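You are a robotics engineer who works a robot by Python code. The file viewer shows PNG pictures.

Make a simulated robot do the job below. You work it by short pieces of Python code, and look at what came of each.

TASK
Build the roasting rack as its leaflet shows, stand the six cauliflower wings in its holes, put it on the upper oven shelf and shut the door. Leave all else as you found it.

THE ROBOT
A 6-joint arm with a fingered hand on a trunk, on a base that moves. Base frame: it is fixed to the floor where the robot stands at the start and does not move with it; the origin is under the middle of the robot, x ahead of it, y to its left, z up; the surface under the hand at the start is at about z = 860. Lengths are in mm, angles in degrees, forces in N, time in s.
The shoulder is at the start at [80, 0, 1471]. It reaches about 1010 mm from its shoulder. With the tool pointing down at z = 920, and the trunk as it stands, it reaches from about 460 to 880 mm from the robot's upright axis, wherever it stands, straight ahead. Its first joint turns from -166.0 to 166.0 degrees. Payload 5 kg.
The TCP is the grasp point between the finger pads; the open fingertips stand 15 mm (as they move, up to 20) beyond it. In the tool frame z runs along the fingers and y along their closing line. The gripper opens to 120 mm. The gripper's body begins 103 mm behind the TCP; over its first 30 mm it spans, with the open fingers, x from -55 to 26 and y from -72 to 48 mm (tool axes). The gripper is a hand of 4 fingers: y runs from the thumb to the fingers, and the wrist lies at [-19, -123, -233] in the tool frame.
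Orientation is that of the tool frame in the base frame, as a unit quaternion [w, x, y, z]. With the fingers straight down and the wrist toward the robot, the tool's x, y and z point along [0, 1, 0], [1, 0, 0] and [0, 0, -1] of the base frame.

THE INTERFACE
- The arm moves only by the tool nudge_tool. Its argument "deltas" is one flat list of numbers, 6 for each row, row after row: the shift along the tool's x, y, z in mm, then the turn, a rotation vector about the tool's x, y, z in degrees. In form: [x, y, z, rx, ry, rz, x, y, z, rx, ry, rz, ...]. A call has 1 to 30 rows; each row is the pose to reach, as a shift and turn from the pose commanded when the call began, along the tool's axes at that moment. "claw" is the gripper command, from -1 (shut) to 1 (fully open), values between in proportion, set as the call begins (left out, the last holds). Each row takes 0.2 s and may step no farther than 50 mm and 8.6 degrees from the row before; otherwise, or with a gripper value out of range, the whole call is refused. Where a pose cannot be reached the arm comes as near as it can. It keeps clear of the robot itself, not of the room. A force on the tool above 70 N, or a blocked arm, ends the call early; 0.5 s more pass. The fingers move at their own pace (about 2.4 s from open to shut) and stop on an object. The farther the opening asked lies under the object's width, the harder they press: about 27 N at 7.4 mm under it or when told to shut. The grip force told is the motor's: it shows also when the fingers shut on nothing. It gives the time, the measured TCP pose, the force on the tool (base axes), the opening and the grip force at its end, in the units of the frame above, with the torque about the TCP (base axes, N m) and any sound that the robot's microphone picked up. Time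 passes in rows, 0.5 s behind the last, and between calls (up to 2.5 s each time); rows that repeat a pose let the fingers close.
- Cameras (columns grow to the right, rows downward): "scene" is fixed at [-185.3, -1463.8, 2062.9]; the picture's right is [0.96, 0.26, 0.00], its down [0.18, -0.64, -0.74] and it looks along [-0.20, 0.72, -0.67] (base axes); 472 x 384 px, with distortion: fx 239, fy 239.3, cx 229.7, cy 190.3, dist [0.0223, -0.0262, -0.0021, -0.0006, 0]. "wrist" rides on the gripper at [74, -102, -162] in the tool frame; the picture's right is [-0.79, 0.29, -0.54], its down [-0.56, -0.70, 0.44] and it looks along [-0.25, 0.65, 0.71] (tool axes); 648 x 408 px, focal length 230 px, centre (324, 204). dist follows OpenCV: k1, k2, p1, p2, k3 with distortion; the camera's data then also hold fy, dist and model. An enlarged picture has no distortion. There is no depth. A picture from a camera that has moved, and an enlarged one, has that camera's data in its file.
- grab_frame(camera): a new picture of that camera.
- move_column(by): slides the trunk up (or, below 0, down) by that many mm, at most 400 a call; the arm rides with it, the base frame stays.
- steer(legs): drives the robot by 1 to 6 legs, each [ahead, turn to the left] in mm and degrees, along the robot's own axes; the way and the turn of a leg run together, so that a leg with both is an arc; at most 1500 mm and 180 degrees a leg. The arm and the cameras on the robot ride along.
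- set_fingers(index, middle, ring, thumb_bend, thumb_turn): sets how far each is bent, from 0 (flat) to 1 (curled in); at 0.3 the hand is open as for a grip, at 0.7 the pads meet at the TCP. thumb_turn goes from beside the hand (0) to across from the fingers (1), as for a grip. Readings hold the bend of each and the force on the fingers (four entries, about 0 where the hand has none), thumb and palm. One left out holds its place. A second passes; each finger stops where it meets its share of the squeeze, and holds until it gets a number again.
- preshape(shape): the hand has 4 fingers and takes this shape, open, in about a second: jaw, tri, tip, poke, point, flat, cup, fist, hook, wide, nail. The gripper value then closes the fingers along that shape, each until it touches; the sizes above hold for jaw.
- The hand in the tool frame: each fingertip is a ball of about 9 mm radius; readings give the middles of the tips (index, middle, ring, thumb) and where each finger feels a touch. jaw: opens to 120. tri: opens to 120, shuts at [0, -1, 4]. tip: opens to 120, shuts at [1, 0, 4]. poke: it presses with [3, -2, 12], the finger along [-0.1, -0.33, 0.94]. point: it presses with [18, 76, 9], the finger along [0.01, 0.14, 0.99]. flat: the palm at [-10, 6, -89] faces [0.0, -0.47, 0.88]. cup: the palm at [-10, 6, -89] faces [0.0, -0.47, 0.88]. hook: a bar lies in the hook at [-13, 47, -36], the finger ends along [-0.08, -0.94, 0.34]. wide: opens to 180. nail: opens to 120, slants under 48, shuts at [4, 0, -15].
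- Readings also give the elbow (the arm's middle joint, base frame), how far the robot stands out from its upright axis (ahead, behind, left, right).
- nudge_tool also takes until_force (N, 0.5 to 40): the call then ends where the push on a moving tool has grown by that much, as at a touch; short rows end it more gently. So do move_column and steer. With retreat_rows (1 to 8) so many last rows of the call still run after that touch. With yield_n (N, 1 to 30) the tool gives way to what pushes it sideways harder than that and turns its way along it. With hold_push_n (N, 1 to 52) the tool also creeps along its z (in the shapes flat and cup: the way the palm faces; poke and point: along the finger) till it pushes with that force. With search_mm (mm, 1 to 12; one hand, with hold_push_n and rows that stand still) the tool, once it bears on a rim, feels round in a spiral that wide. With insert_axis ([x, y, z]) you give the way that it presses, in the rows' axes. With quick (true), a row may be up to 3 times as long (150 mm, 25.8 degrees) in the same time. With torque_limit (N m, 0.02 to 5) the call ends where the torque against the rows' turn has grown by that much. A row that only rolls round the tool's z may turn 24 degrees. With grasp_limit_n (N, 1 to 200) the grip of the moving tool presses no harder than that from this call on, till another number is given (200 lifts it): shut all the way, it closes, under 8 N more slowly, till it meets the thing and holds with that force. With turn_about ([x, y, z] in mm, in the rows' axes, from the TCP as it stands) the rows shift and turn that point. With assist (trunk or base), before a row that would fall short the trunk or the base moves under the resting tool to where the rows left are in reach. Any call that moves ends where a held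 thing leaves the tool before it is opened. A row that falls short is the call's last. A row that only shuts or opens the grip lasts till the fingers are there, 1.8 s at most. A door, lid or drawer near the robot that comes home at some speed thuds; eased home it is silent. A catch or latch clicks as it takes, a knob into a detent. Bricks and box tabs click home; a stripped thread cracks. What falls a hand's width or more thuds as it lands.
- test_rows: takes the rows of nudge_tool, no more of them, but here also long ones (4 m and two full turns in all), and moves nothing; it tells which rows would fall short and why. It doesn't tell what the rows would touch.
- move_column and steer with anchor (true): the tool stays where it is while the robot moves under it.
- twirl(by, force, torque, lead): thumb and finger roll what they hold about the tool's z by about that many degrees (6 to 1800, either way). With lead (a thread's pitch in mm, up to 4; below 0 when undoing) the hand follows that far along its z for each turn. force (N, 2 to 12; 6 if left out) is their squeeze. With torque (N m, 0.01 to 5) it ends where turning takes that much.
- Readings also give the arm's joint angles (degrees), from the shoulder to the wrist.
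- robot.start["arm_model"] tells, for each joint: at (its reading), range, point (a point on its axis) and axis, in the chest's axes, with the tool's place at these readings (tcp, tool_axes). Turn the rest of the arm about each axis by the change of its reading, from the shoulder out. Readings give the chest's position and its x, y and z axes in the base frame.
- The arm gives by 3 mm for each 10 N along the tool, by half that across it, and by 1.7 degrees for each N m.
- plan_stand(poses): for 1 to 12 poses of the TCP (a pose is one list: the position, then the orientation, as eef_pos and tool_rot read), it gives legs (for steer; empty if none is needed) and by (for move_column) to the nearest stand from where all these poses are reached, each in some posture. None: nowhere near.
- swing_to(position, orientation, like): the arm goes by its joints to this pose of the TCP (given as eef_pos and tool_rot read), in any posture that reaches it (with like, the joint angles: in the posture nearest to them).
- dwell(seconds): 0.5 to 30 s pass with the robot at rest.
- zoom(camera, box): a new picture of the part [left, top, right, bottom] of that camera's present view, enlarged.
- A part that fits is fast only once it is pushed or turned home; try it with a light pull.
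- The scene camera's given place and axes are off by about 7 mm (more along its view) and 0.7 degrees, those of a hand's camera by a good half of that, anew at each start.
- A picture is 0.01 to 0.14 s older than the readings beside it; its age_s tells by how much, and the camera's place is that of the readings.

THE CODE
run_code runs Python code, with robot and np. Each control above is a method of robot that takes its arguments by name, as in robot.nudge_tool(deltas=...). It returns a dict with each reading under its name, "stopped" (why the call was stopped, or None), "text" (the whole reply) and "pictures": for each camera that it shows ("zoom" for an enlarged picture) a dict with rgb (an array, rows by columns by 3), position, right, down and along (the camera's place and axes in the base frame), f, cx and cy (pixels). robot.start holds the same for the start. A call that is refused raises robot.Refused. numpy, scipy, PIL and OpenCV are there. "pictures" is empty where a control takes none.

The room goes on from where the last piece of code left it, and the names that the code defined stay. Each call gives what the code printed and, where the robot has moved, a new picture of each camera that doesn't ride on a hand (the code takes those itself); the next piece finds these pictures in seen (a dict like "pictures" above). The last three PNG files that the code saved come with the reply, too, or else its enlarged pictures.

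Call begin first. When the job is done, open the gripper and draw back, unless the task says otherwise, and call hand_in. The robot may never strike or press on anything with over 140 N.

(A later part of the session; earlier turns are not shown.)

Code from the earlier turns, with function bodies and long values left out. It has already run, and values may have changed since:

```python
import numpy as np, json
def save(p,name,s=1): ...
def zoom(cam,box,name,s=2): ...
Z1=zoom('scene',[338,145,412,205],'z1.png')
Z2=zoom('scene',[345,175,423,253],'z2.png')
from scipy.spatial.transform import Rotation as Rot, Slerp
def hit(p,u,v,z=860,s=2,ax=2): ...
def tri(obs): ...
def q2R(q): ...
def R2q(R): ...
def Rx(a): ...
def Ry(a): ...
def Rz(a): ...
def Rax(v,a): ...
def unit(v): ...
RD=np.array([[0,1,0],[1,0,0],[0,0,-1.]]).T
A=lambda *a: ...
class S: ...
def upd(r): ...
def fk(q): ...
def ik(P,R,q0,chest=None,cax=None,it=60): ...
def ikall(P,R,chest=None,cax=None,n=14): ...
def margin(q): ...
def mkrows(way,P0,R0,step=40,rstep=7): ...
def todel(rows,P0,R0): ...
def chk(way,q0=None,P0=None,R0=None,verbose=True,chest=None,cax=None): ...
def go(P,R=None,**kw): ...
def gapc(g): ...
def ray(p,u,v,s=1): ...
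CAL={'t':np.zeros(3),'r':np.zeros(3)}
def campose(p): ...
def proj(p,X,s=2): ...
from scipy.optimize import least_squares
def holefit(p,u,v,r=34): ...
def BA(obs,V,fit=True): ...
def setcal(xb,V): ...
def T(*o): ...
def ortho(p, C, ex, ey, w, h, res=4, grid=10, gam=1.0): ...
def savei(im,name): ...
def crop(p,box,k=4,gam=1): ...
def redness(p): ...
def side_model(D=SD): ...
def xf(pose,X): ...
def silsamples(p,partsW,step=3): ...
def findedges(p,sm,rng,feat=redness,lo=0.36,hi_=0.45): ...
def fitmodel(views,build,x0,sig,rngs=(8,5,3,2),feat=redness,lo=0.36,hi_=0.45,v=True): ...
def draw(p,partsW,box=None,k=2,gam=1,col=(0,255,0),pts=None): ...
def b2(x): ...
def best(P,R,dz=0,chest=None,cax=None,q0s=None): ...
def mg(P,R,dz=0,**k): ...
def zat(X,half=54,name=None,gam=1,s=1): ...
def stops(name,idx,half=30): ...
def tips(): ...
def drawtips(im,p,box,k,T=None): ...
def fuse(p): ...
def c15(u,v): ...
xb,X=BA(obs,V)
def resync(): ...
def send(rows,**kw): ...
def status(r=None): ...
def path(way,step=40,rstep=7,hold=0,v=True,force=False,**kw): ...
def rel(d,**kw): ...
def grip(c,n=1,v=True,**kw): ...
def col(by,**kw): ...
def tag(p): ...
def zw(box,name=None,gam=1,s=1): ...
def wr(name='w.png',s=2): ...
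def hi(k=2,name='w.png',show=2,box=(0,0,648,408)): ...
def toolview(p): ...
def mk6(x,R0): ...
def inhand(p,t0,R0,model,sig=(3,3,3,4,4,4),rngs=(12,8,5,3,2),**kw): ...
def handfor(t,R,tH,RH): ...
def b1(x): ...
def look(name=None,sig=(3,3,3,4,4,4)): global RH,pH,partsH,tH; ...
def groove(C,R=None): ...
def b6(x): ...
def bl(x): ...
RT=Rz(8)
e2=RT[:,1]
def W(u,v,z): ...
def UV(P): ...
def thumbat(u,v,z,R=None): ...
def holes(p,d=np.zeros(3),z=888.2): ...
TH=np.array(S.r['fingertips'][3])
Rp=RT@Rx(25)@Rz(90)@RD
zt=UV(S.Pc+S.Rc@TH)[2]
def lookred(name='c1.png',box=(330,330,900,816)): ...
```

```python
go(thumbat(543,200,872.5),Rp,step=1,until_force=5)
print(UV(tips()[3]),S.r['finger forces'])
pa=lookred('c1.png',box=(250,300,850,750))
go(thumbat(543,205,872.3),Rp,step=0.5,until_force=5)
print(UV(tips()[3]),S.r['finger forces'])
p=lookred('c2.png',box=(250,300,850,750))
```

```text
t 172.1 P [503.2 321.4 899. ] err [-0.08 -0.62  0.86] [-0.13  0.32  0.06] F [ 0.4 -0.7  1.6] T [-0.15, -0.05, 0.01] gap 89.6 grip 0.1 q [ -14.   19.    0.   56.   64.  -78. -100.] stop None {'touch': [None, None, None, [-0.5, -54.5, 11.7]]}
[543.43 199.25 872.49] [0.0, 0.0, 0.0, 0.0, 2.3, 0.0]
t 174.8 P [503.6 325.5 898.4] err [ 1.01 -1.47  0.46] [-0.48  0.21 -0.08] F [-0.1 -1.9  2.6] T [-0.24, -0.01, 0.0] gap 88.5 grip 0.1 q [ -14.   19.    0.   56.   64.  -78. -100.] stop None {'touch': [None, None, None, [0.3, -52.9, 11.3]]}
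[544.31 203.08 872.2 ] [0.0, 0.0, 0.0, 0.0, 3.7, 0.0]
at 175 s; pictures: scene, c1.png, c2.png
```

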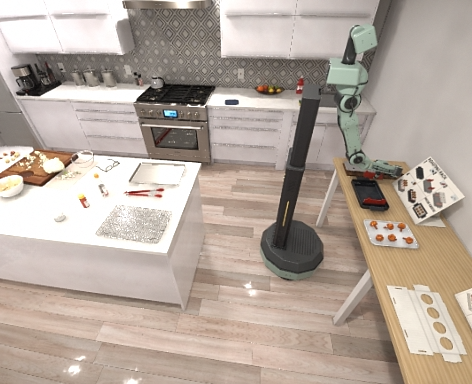

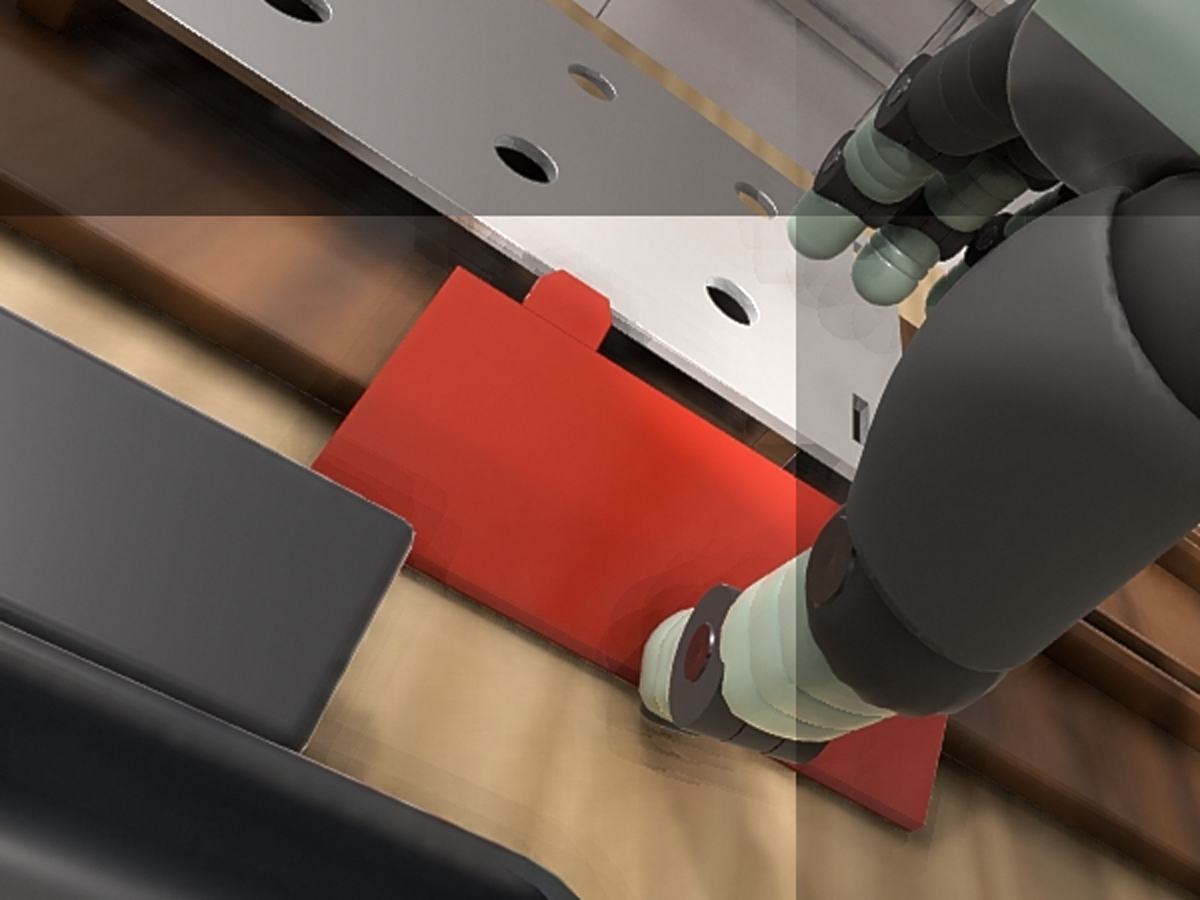

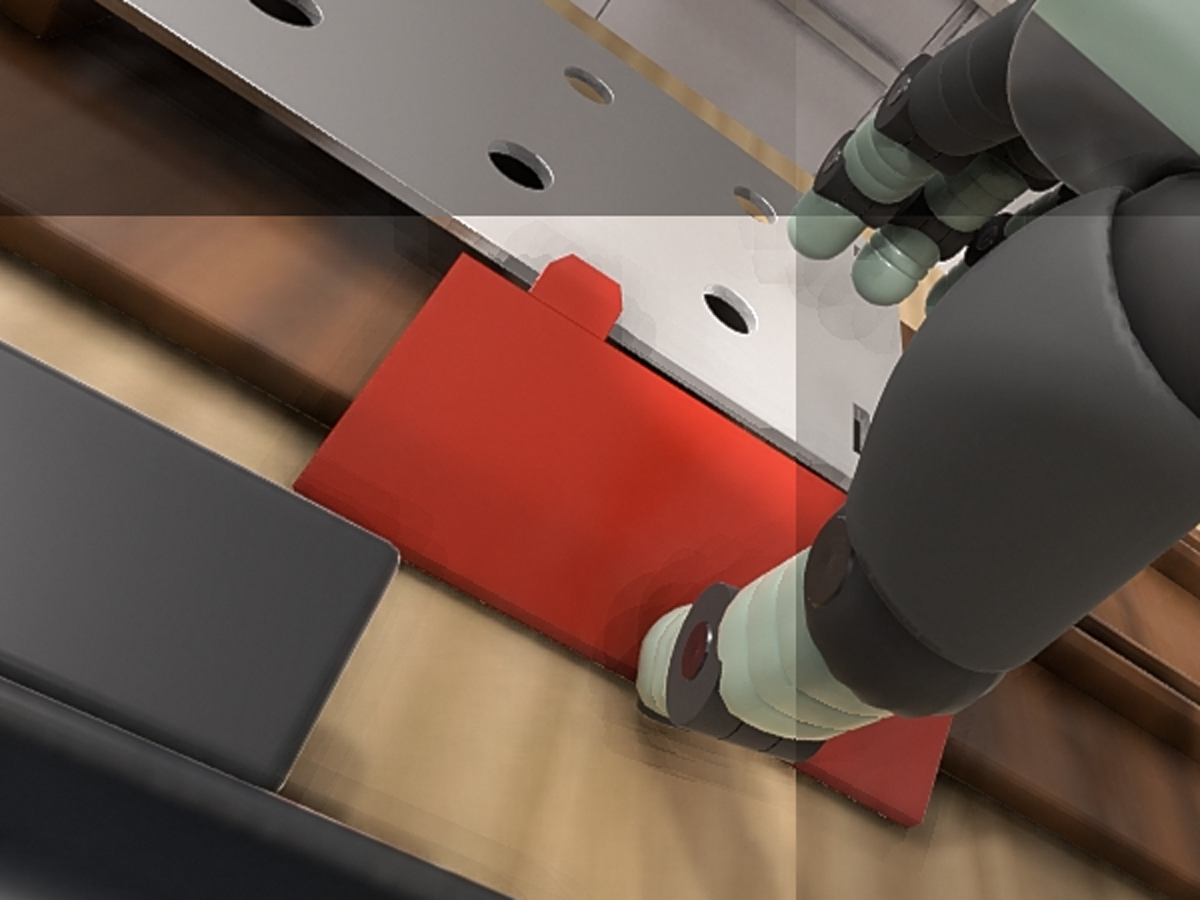

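```python
def bth(x): return [q@(RT@Rz(x[3])@Rx(x[4]-90)).T+W(x[0],x[1],x[2]) for q in side_model()]
def fitth(p,x0):
    bestx=None
    for th in (x0[4],x0[4]+7,x0[4]+14,x0[4]+21,x0[4]+28):
        xx=np.array(x0,float);xx[4]=min(th,90);xx[1]=222-12/np.tan(np.radians(xx[4]))-2.2*np.sin(np.radians(xx[4]));xx[2]=860.5+2.2*np.cos(np.radians(xx[4]))
        try: x=fitmodel([p],bth,xx,[3,3,.1,1,10],rngs=(16,8,4,2),v=False)
        except Exception: continue
        n=len(findedges(p,silsamples(p,bth(x)),1.5))
        if bestx is None or n>bestx[0]: bestx=(n,x)
    return bestx
n,xr=fitth(p,[542,200,862,0,26]);print(n,xr)
for v in (208,211):
    go(thumbat(543,v,872.3),Rp,step=0.5,until_force=6)
    print(UV(tips()[3]),S.r['finger forces'])
    p=hi(2,None);n,xr=fitth(p,xr);print(n,xr)
savei(draw(p,bth(xr),(250,300,850,750),2),'c1.png')
```

```text
102 [535.76 205.   862.51  -0.74  39.9 ]
t 176.6 P [503.7 328.4 899.3] err [ 1.53 -1.54  1.36] [-0.7   0.17  0.04] F [-1.  -3.5  4. ] T [-0.33, -0.02, 0.0] gap 89.8 grip 0.1 q [ -15.   19.    0.   56.   63.  -77. -100.] stop None {'touch': [None, None, None, [-0.3, -54.0, 11.3]]}
[544.91 205.84 873.29] [0.1, 0.0, 0.0, 0.0, 6.2, 0.1]
100 [536.65 207.49 862.23  -0.13  45.27]
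t 178.3 P [502.6 330.  900. ] err [ 0.85 -2.91  2.06] [-0.81  0.16  0.04] F [ 1.  -5.3  5. ] T [-0.41, -0.06, 0.02] gap 91.5 grip 0.0 q [-15.  19.   0.  56.  63. -77. -99.] stop None {'touch': [None, None, None, [0.2, -53.6, 11.1]]}
[544.04 206.97 873.62] [0.0, 0.0, 0.1, 0.0, 7.8, 0.1]
106 [536.75 207.93 862.13  -0.3   48.31]
at 178 s; pictures: scene, c1.png
```

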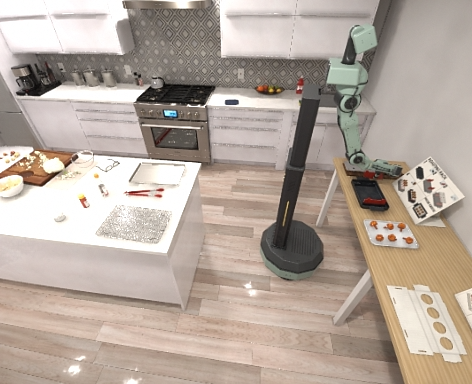

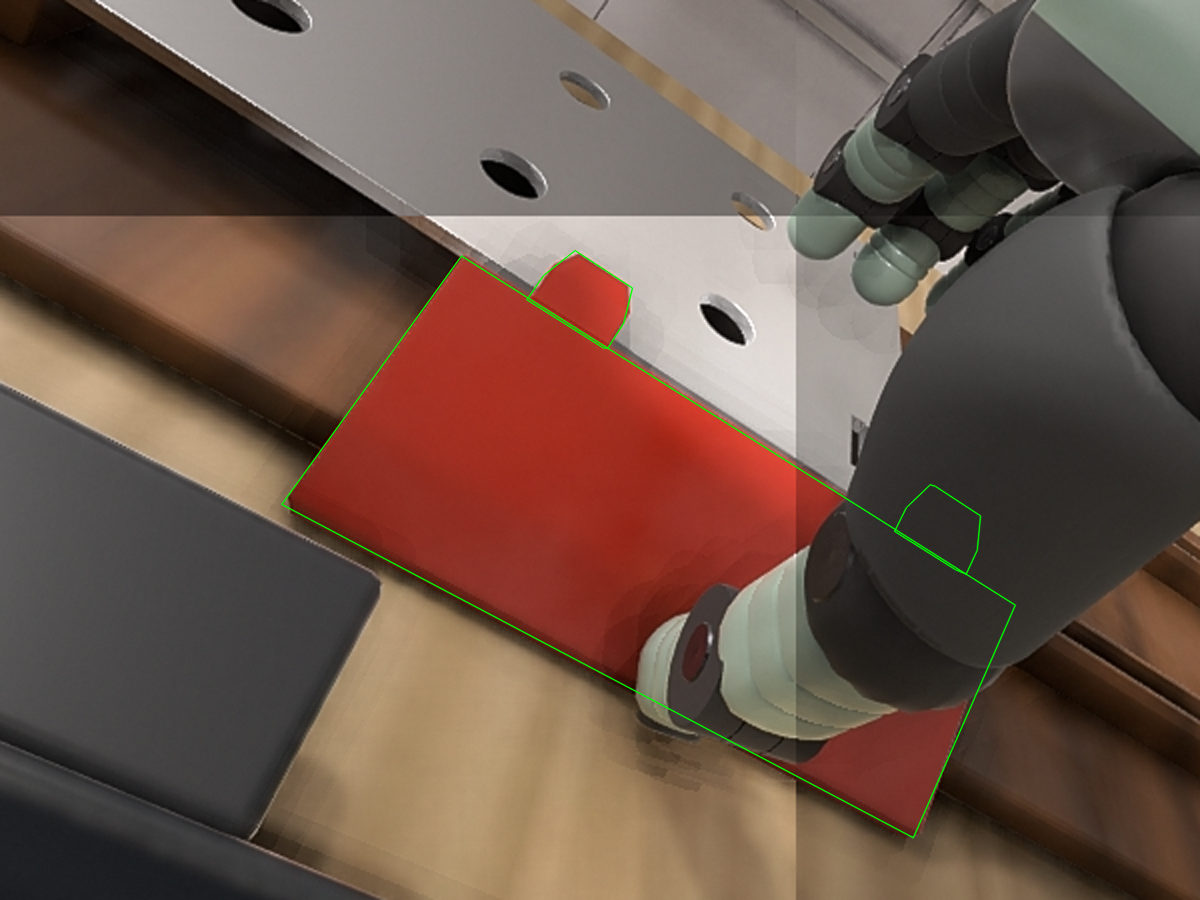

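```python
def stepth(v,z,show=False):
    global xr,p
    go(thumbat(543,v,z),Rp,step=0.5,until_force=7,hold=2,v=False)
    p=hi(2,None);n,xr=fitth(p,xr);print(v,z,'tip',UV(tips()[3]),S.r['finger forces'][4],'F',UV(S.r.get('mean force',S.F)),S.r['stopped'],n,xr)
stepth(211,874.3);stepth(211,875.5)
savei(draw(p,bth(xr),(250,300,850,750),2),'c1.png')
```

```text
211 874.3 tip [544.72 210.57 873.05] 3.8 F [-0.07 -4.45  1.79] None 101 [536.14 212.51 863.83  -0.68  56.76]
211 875.5 tip [543.57 211.58 876.64] 2.9 F [ 0.37 -2.95  1.31] None 100 [536.37 215.75 861.29   0.12  56.43]
at 181 s; pictures: scene, c1.png
```

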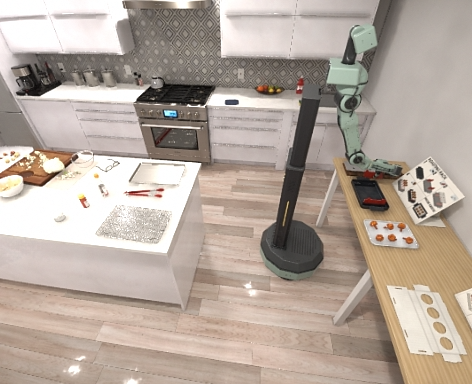

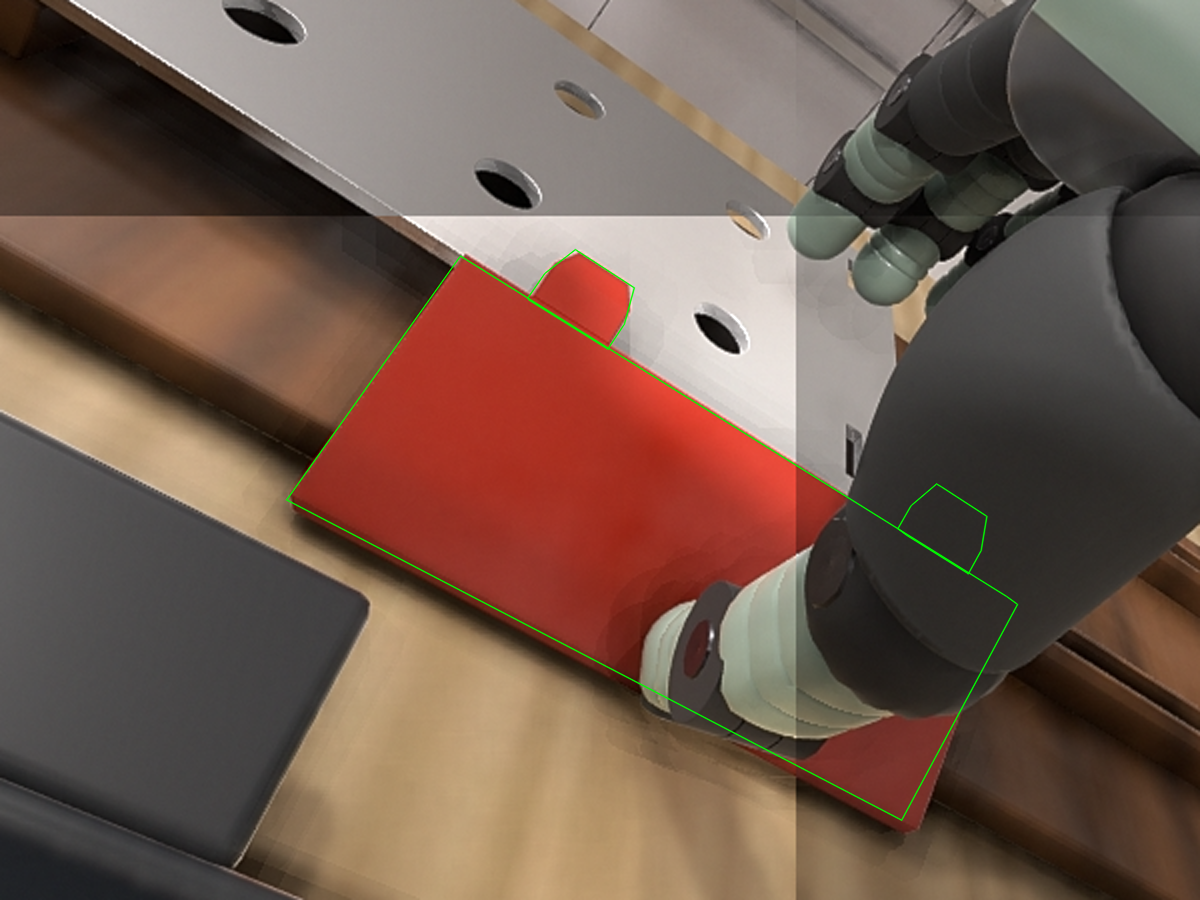

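```python
pp=hi(2,None,box=(108,150,540,422-14)) if False else hi(3,None)
x=fitmodel([pp],bth,[538,211,864,0,50],[3,5,5,1,10],rngs=(10,6,4,2));print(x)
x=fitmodel([pp],bth,[541,211,864,0,50],[.05,5,5,1,10],rngs=(10,6,4,2));print(x)
brd=[np.array([W(339.8,223.4,z),W(786,220.1,z)]) for z in(860.5,872)]
savei(draw(pp,bth(x)+brd,(0,300,1400,1224),1,pts=np.array([X[n]+e2*18.5 for n in X if n[0] in 'ph' and n[1] not in 'AB' or n[0]=='p'])),'c1.png')
z=zoom('scene',[360,160,400,192],'z1.png',2)
```

```text
n 96 med 0.21
[536.23 208.69 867.5   -0.54  42.81]
n 34 med 0.11
[541.   209.24 866.98  -0.49  43.43]
at 181 s; pictures: c1.png, z1.png
```

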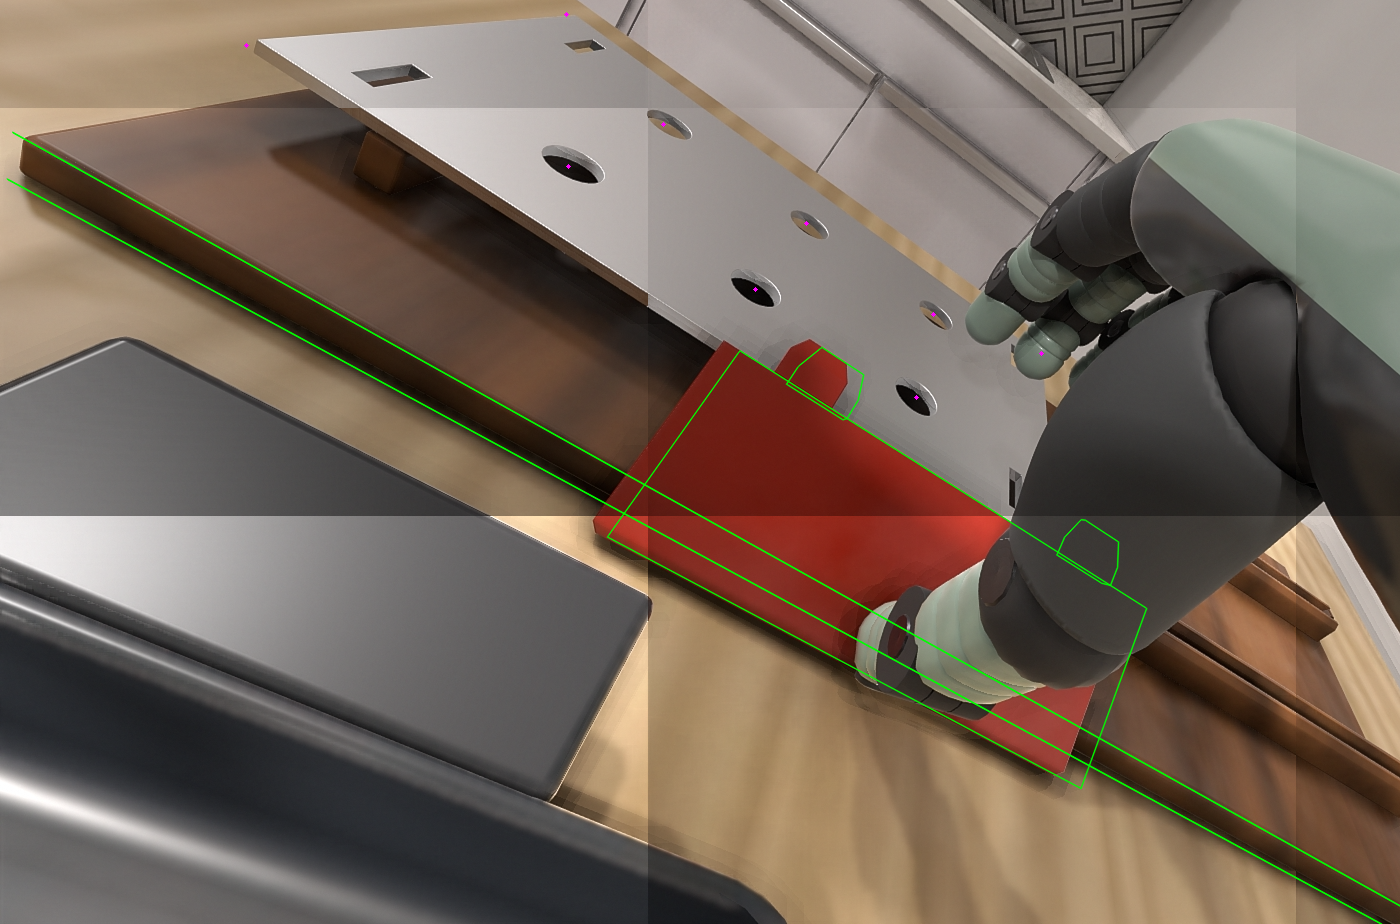

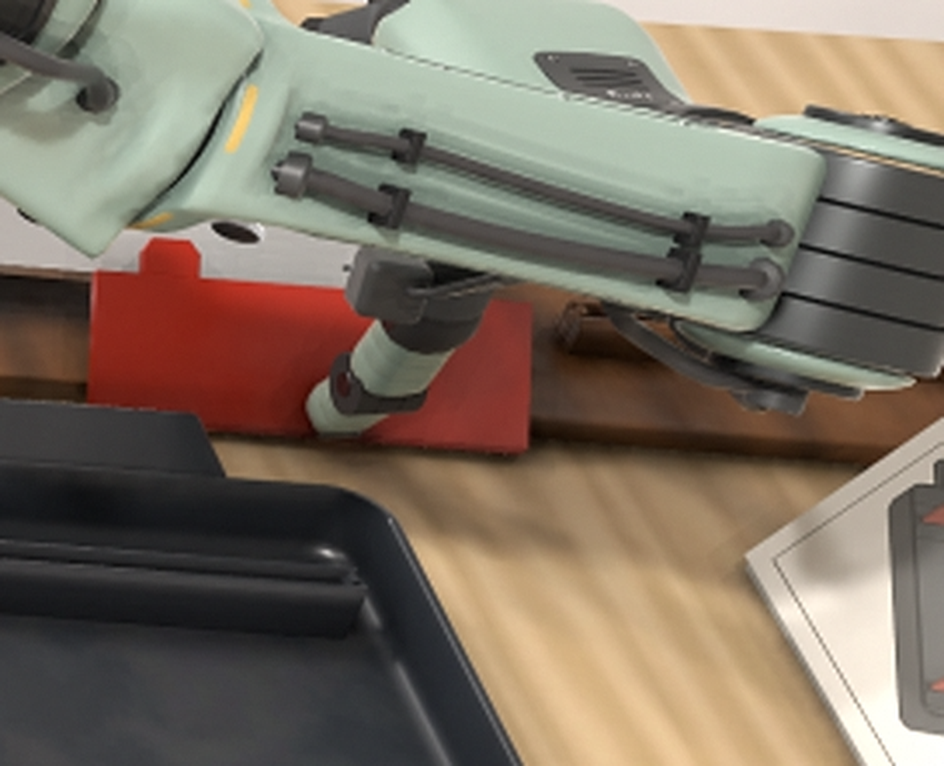

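```python
a=zw([180,250,240,288]);b=zw([270,300,380,369])
savei(np.vstack([crop(a,(0,0,648,408),1.5,0.7),crop(b,(0,0,648,408),1.5,0.7)]),'c1.png')
r=upd(robot.dwell(seconds=1));print(r['mean force'],r['finger forces'],r.get('touch'),r['fingertips'][3],[UV(S.P+S.R@np.array(r['touch'][3]))])
```

```text
[0.53, -2.12, 1.44] [0.0, 0.0, 0.0, 0.0, 2.4, 0.0] [None, None, None, [-0.2, -51.1, 13.2]] [0.3, -54.7, 3.9] [array([543.7 , 218.25, 868.66])]
at 182 s; pictures: scene, c1.png
```

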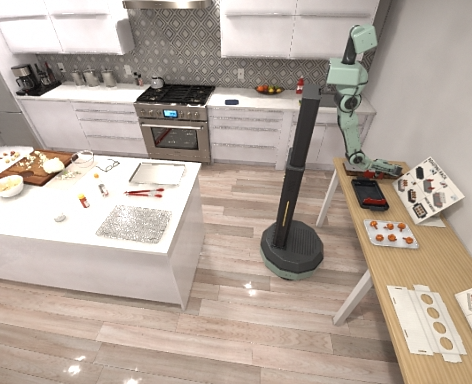

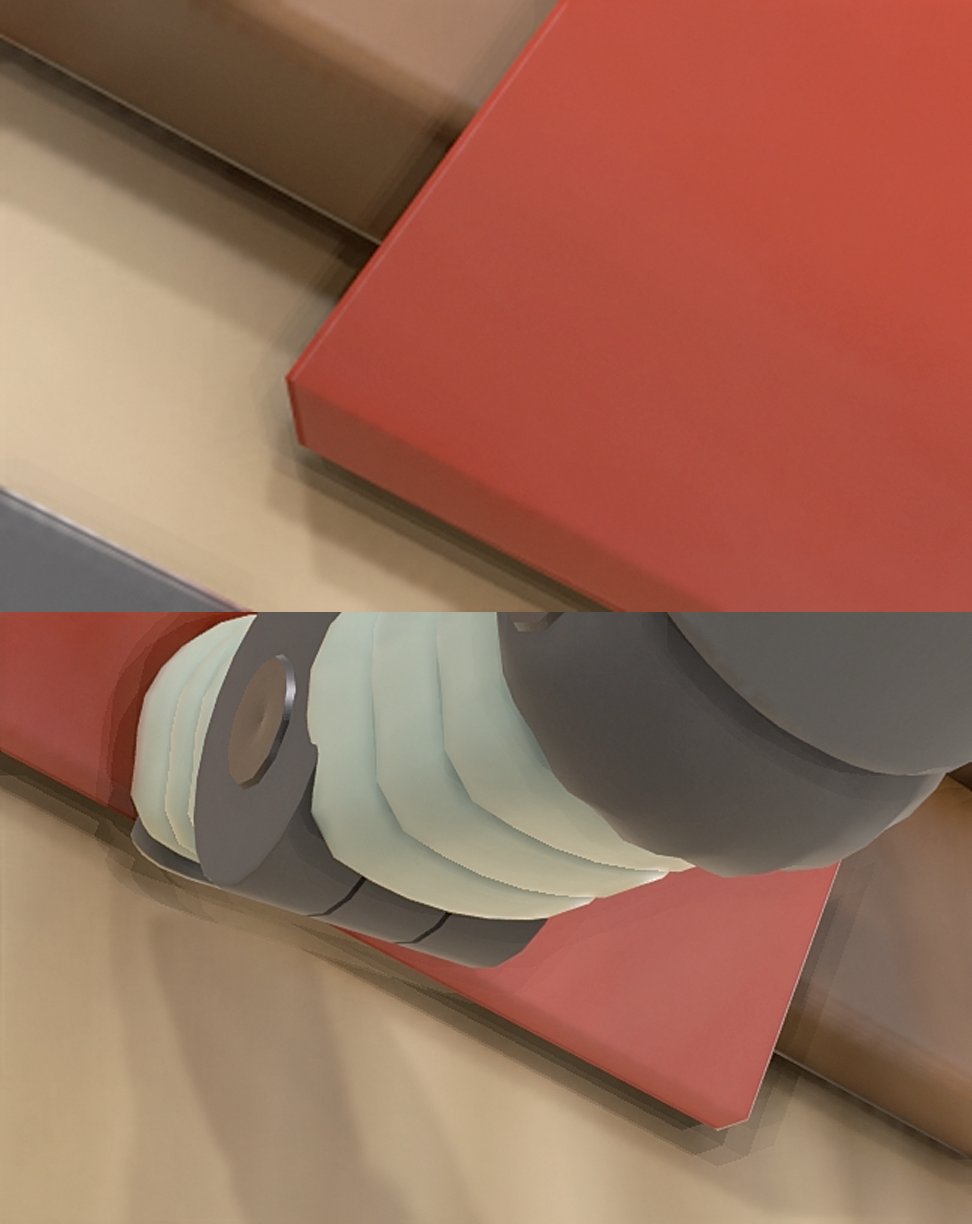

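```python
SCAL={'t':np.zeros(3),'r':np.zeros(3)}
def campose(p):
    o=np.array(p['position'],float);M=np.array([p['right'],p['down'],p['along']]).T
    C=CAL if np.linalg.norm(o-A(-185.3,-1463.8,2062.9))>5 else SCAL
    return o+M@C['t']+p.get('dP',0),M@Rot.from_rotvec(C['r']).as_matrix()
sobs=[(Z1,X['pA'],77,222),(Z1,X['pB'],471,250),(Z1,X['pD'],117,340),(Z1,X['h1'],181,257),(Z1,X['h2'],284,263),(Z1,X['h3'],387,270),(Z1,X['h4'],205,314),(Z1,X['h5'],310,321),(Z1,X['h6'],416,328),(Z1,X['hA'],236,405),(Z1,X['hB'],388,412),(Z1,X['lA'],684,488),(Z1,X['tc'],851,216),(Z2,X['lA'],544,81),(Z2,X['lB'],780,487)]
def scal(sobs):
    def f(y):
        SCAL['t']=y[:3]*A(7,7,12);SCAL['r']=np.radians(y[3:]*0.7)
        return np.r_[np.concatenate([(proj(p,P,2)[0]-A(u,v))/1.5 for p,P,u,v in sobs]),y]
    s=least_squares(f,np.zeros(6),loss='soft_l1');r=f(s.x);print(SCAL['t'],np.degrees(SCAL['r']),np.abs(r[:-6]).max()*1.5,np.median(np.abs(r))*1.5)
scal(sobs)
zs=dict(z)
x=fitmodel([pp,zs],bth,[537,211,865,0,47],[3,5,5,1,10],rngs=(10,6,4,2));print(x)
savei(drawtips(draw(zs,bth(x)+brd,k=2),zs,(0,0),2),'c1.png')
savei(drawtips(draw(pp,bth(x)+brd,(500,280,1250,850),1.6),pp,(500,280),1.6),'c2.png')
```

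```text
[ 4.91 -3.99 -4.11] [ 0.56 -0.68  0.2 ] 2.989136415369785 0.7953672380457988
n 114 med 0.27
[536.22 208.76 867.43  -0.56  42.84]
at 182 s; pictures: c1.png, c2.png
```

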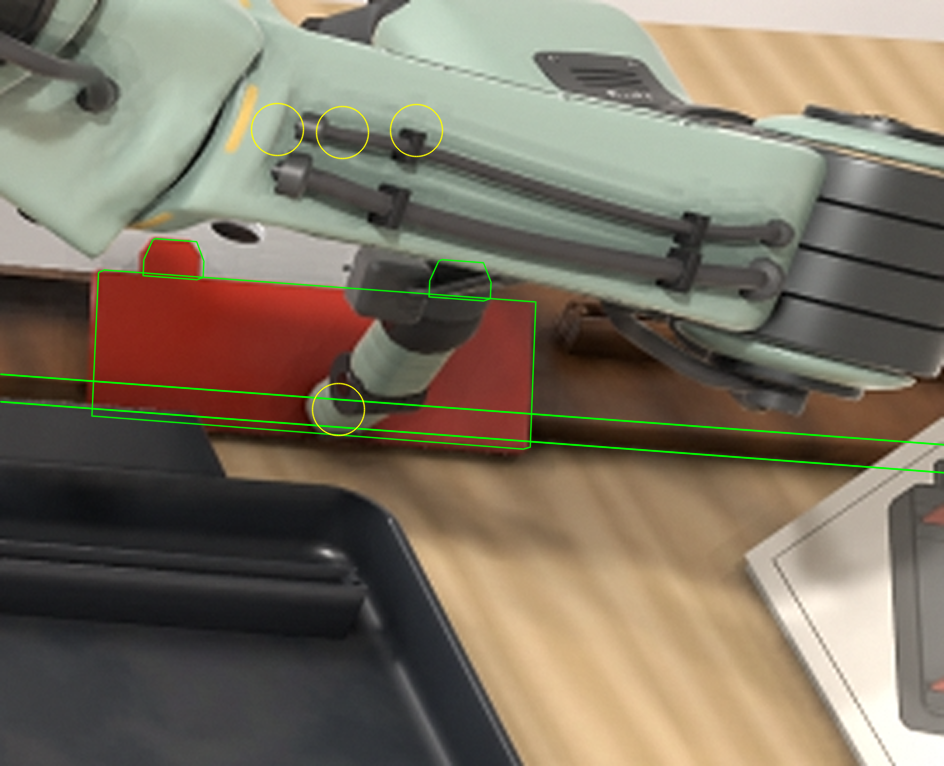

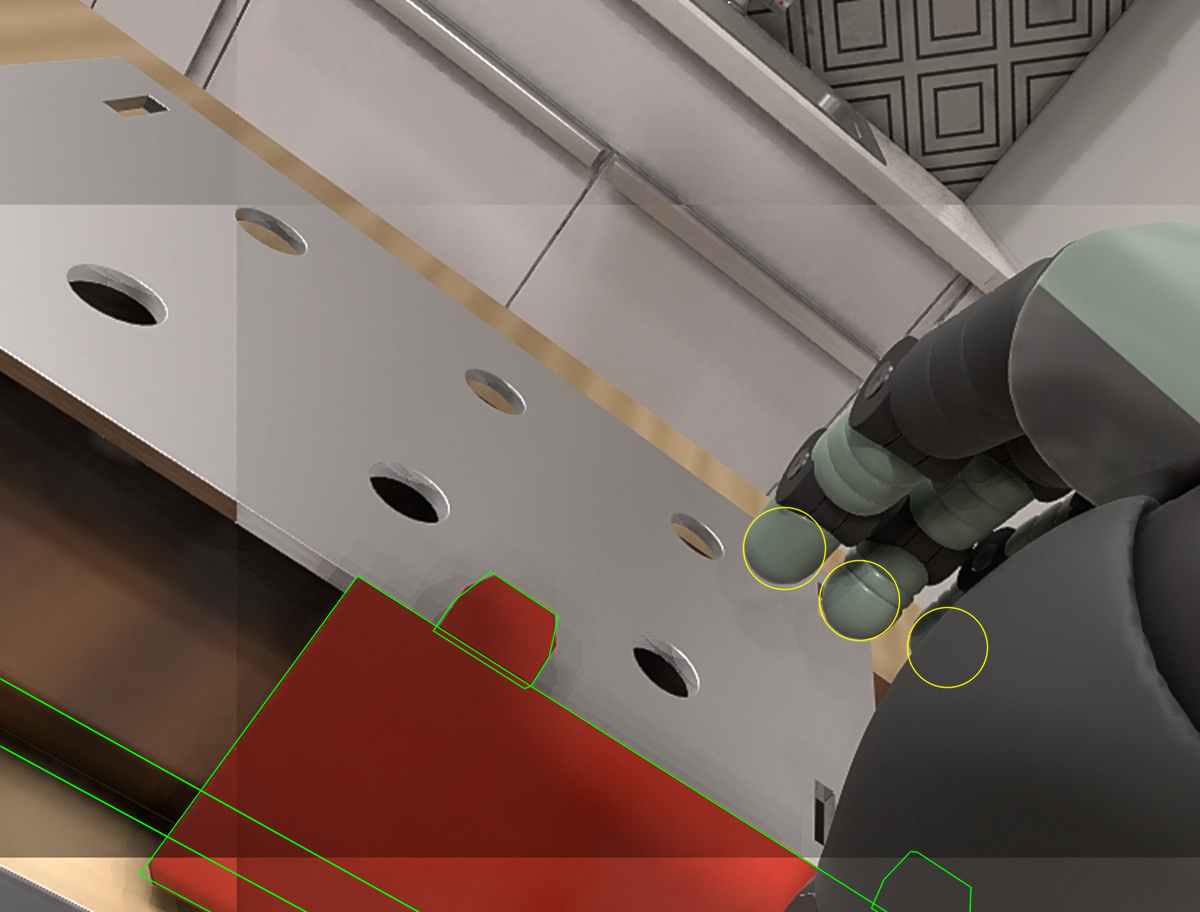

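```python
def stepth(v,z,R=None):
    global xr,p
    R=Rp if R is None else R
    go(thumbat(543,v,z,R),R,step=0.5,rstep=1.5,until_force=8,hold=2,v=False)
    p=hi(2,None);x0=xr.copy();bestx=None
    for d in (0,6,12,18):
        try: x=fitmodel([p],bth,x0+A(0,d*0.25,-d*0.05,0,d),[.3,3,3,.5,8],rngs=(12,6,3,2),v=False)
        except Exception: continue
        n=len(findedges(p,silsamples(p,bth(x)),1.5))
        if bestx is None or n>bestx[0]: bestx=(n,x)
    n,xr=bestx;print(v,z,'tip',UV(tips()[3]),S.r['finger forces'][4],'F',UV(S.r.get('mean force',S.F)),S.r['stopped'],n,xr)
xr=A(536.3,210,866,-0.5,45)
stepth(211,873.5);stepth(213,873.2);stepth(215,873.2)
savei(draw(p,bth(xr)+brd,(0,200,850,750),1.5),'c1.png')
```

```text
211 873.5 tip [544.65 209.29 876.  ] 4.0 F [-0.32 -1.9   3.95] None 99 [536.42 209.92 865.38  -0.73  51.74]
213 873.2 tip [543.82 210.59 873.76] 5.3 F [-0.65 -2.96  4.35] None 99 [535.91 210.78 865.08  -0.65  52.21]
215 873.2 tip [544.27 211.43 874.07] 6.8 F [-0.5  -5.46  4.59] None 94 [536.61 210.52 866.13  -0.72  52.55]
at 187 s; pictures: scene, c1.png
```

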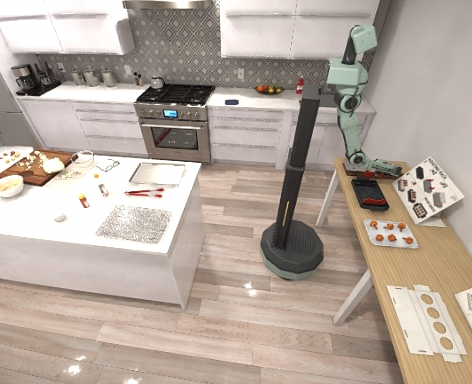

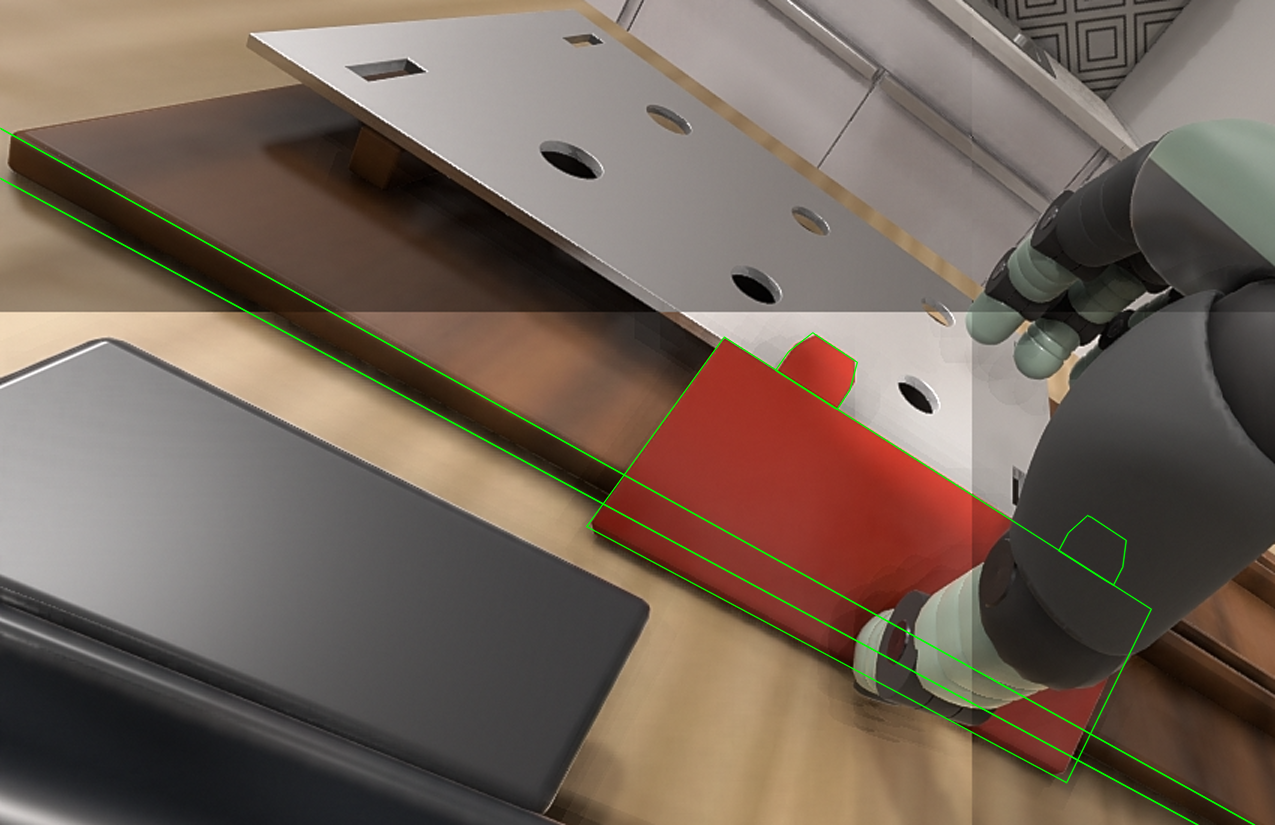

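```python
def Rt(tx,ty=0): return RT@Rx(tx)@Rz(90)@RD@Ry(ty)
for tx in (35,45,55): chk([(thumbat(543,213,873.2,Rt(tx)),Rt(tx))])
stepth(213,873.4,Rt(30));stepth(213,873.4,Rt(36))
savei(draw(p,bth(xr)+brd,(0,200,850,750),1.5),'c1.png')
```

```text
chk err 0.0 margin 35 jump 6 [ -11.99   21.45    0.     46.36   74.56  -79.74 -110.14]
chk err 0.1 margin 26 jump 14 [  -9.17   27.74    0.     28.26   83.95  -84.55 -123.6 ]
chk err 25.0 margin 0 jump 32 [  -7.11   37.81    0.      2.     90.58  -92.   -140.16]
213 873.4 tip [544.13 212.76 874.12] 3.5 F [ 0.25 -3.56  1.65] None 100 [536.83 212.54 864.88  -0.73  52.07]
213 873.4 tip [544.22 211.05 872.68] 3.6 F [-0.35 -3.3   1.84] None 71 [538.   213.11 862.77  -1.62  52.02]
at 194 s; pictures: scene, c1.png
```

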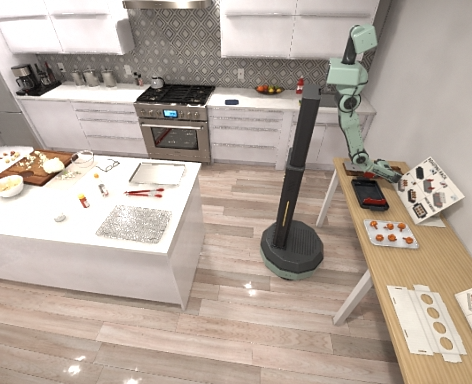

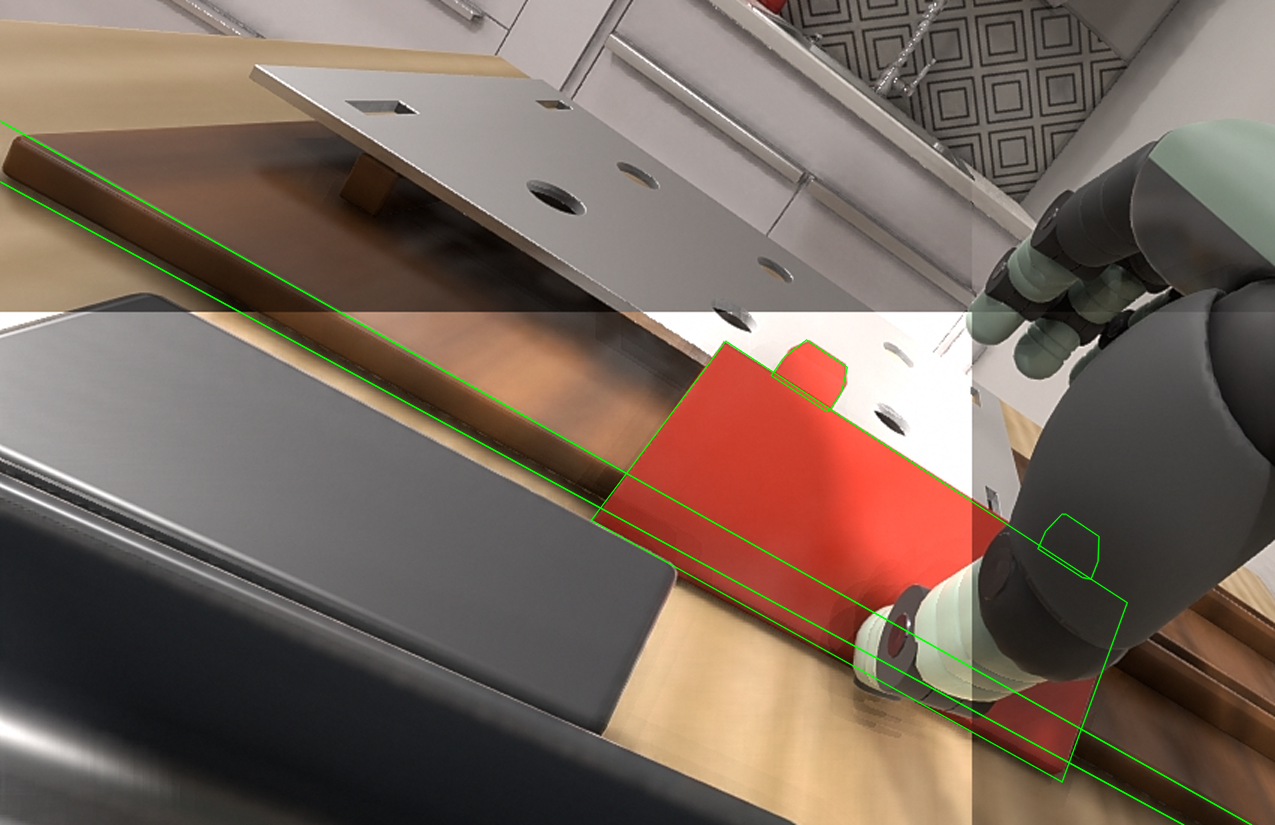

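```python
zs=dict(zoom('scene',[362,162,394,188],None and 'z1.png' or 'z1.png',2))
pz=hi(2,None,box=(162,130,432,410-2))
def bthL(x):
    th=np.radians(x[3]);v=221.8-x[1]*np.cos(th)-2.2*np.sin(th);zz=871.5-x[1]*np.sin(th)+2.2*np.cos(th)
    return bth([x[0],v,zz,x[2],x[3]])
for th in (50,58,66,74):
    x=fitmodel([pz,zs],bthL,[536.5,12,-0.5,th],[2,4,1,10],rngs=(12,6,3,2));print(th,x,len(findedges(pz,silsamples(pz,bthL(x)),2)))
ts=[]
for k in range(5):
    r=upd(robot.dwell(seconds=0.5));ts.append(np.array(r['touch'][3])-r['fingertips'][3])
print(UV(S.R@np.mean(ts,0)))
savei(draw(pz,bthL(x)+brd,k=1),'c1.png');savei(draw(zs,bthL(x)+brd,k=2),'c2.png')
```

```text
n 120 med 0.54
50 [537.96  12.03  -1.46  51.91] 126
n 121 med 0.64
58 [537.95  12.06  -1.51  52.13] 126
n 121 med 0.62
66 [537.95  12.06  -1.52  52.1 ] 126
n 120 med 0.54
74 [537.96  12.03  -1.45  51.92] 126
[ 0.11  6.61 -5.42]
at 196 s; pictures: scene, z1.png, c1.png, c2.png
```

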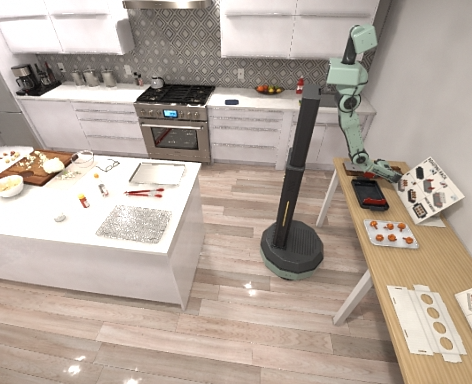

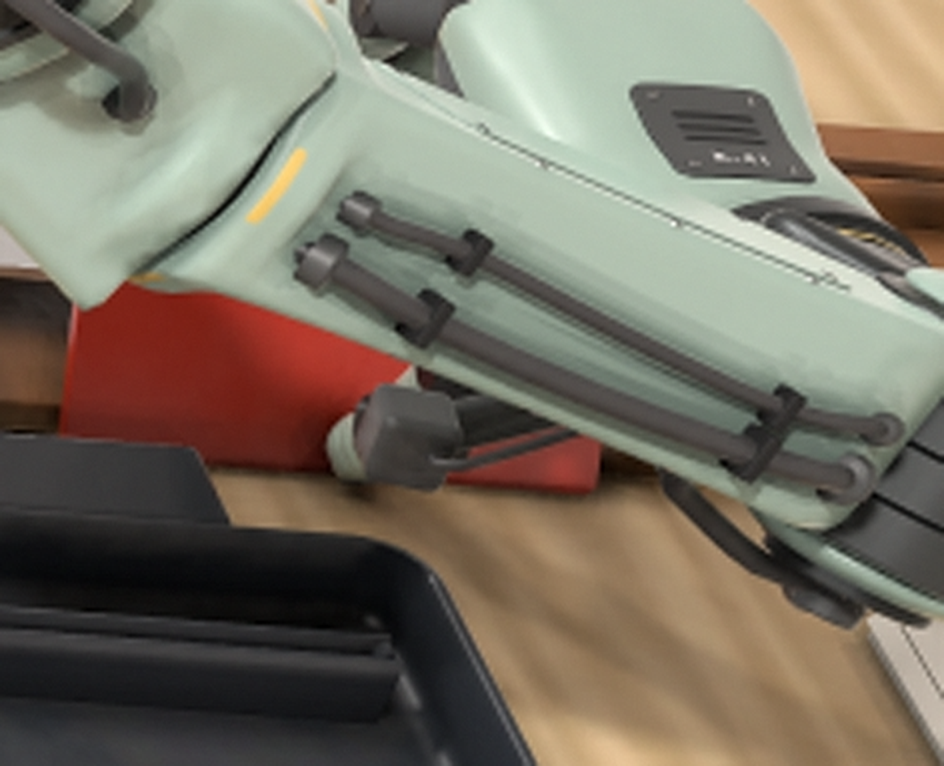

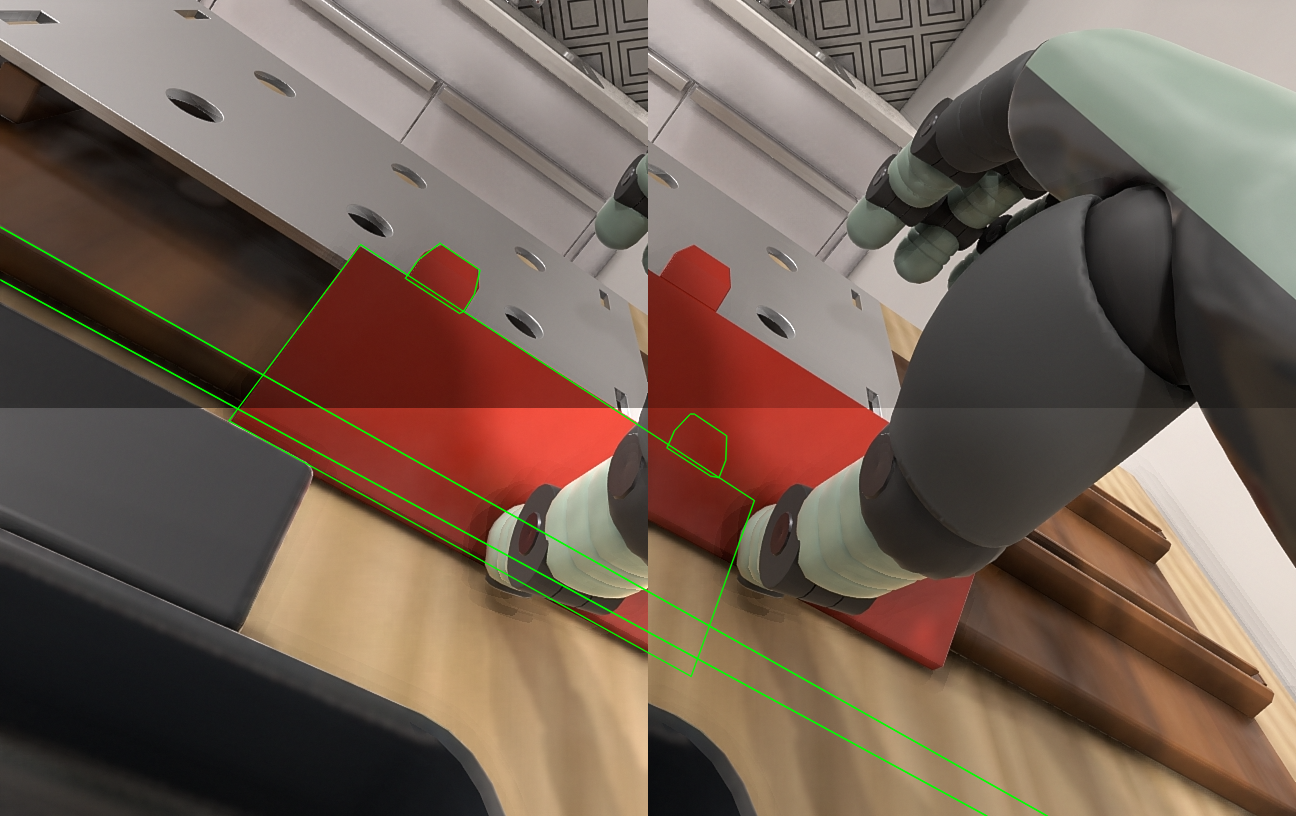

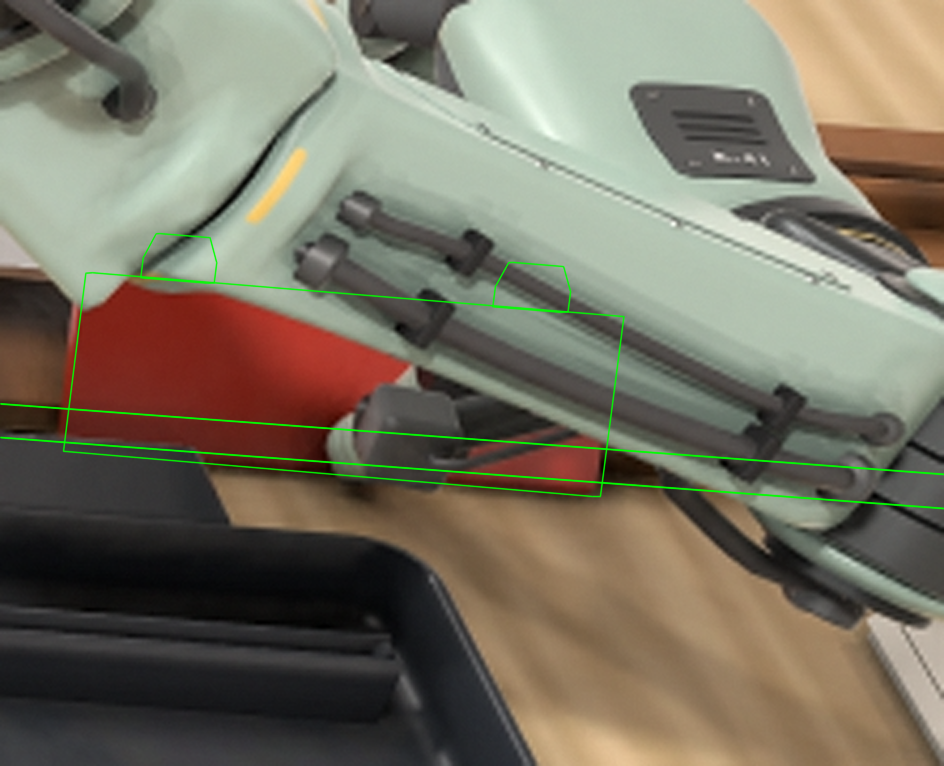

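```python
def stepth(v,z,R=None):
    global xr,p
    R=S.Rc if R is None else R
    go(thumbat(543,v,z,R),R,step=0.5,rstep=1.5,until_force=9,hold=2,v=False)
    r=S.r;F=UV(r.get('mean force',S.F))
    p=hi(2,None);x=fitmodel([p],bthL,xr,[1,3,1,10],rngs=(14,8,4,2),v=False);xr=x
    td=UV(S.R@(np.array(r['touch'][3])-r['fingertips'][3])) if r.get('touch') else None
    print(v,z,'tip',UV(tips()[3]),r['finger forces'][4],'F',F,r['stopped'],'touchdir',td,'fit',xr)
xr=A(537.5,12,-1,52);Rp=Rt(36)
stepth(215,873.8,Rp);stepth(217,874.0,Rp)
savei(draw(p,bthL(xr)+brd,(0,200,850,750),1.5),'c1.png')
```

```text
215 873.8 tip [544.6  212.79 873.31] 4.6 F [-0.39 -3.94  2.15] None touchdir [ 0.22  5.93 -6.09] fit [536.37  10.6   -1.23  51.1 ]
217 874.0 tip [543.5  214.47 873.11] 4.6 F [-0.31 -4.31  1.78] None touchdir [-0.18  5.84 -3.2 ] fit [536.28   8.58  -0.62  54.83]
at 199 s; pictures: scene, c1.png
```

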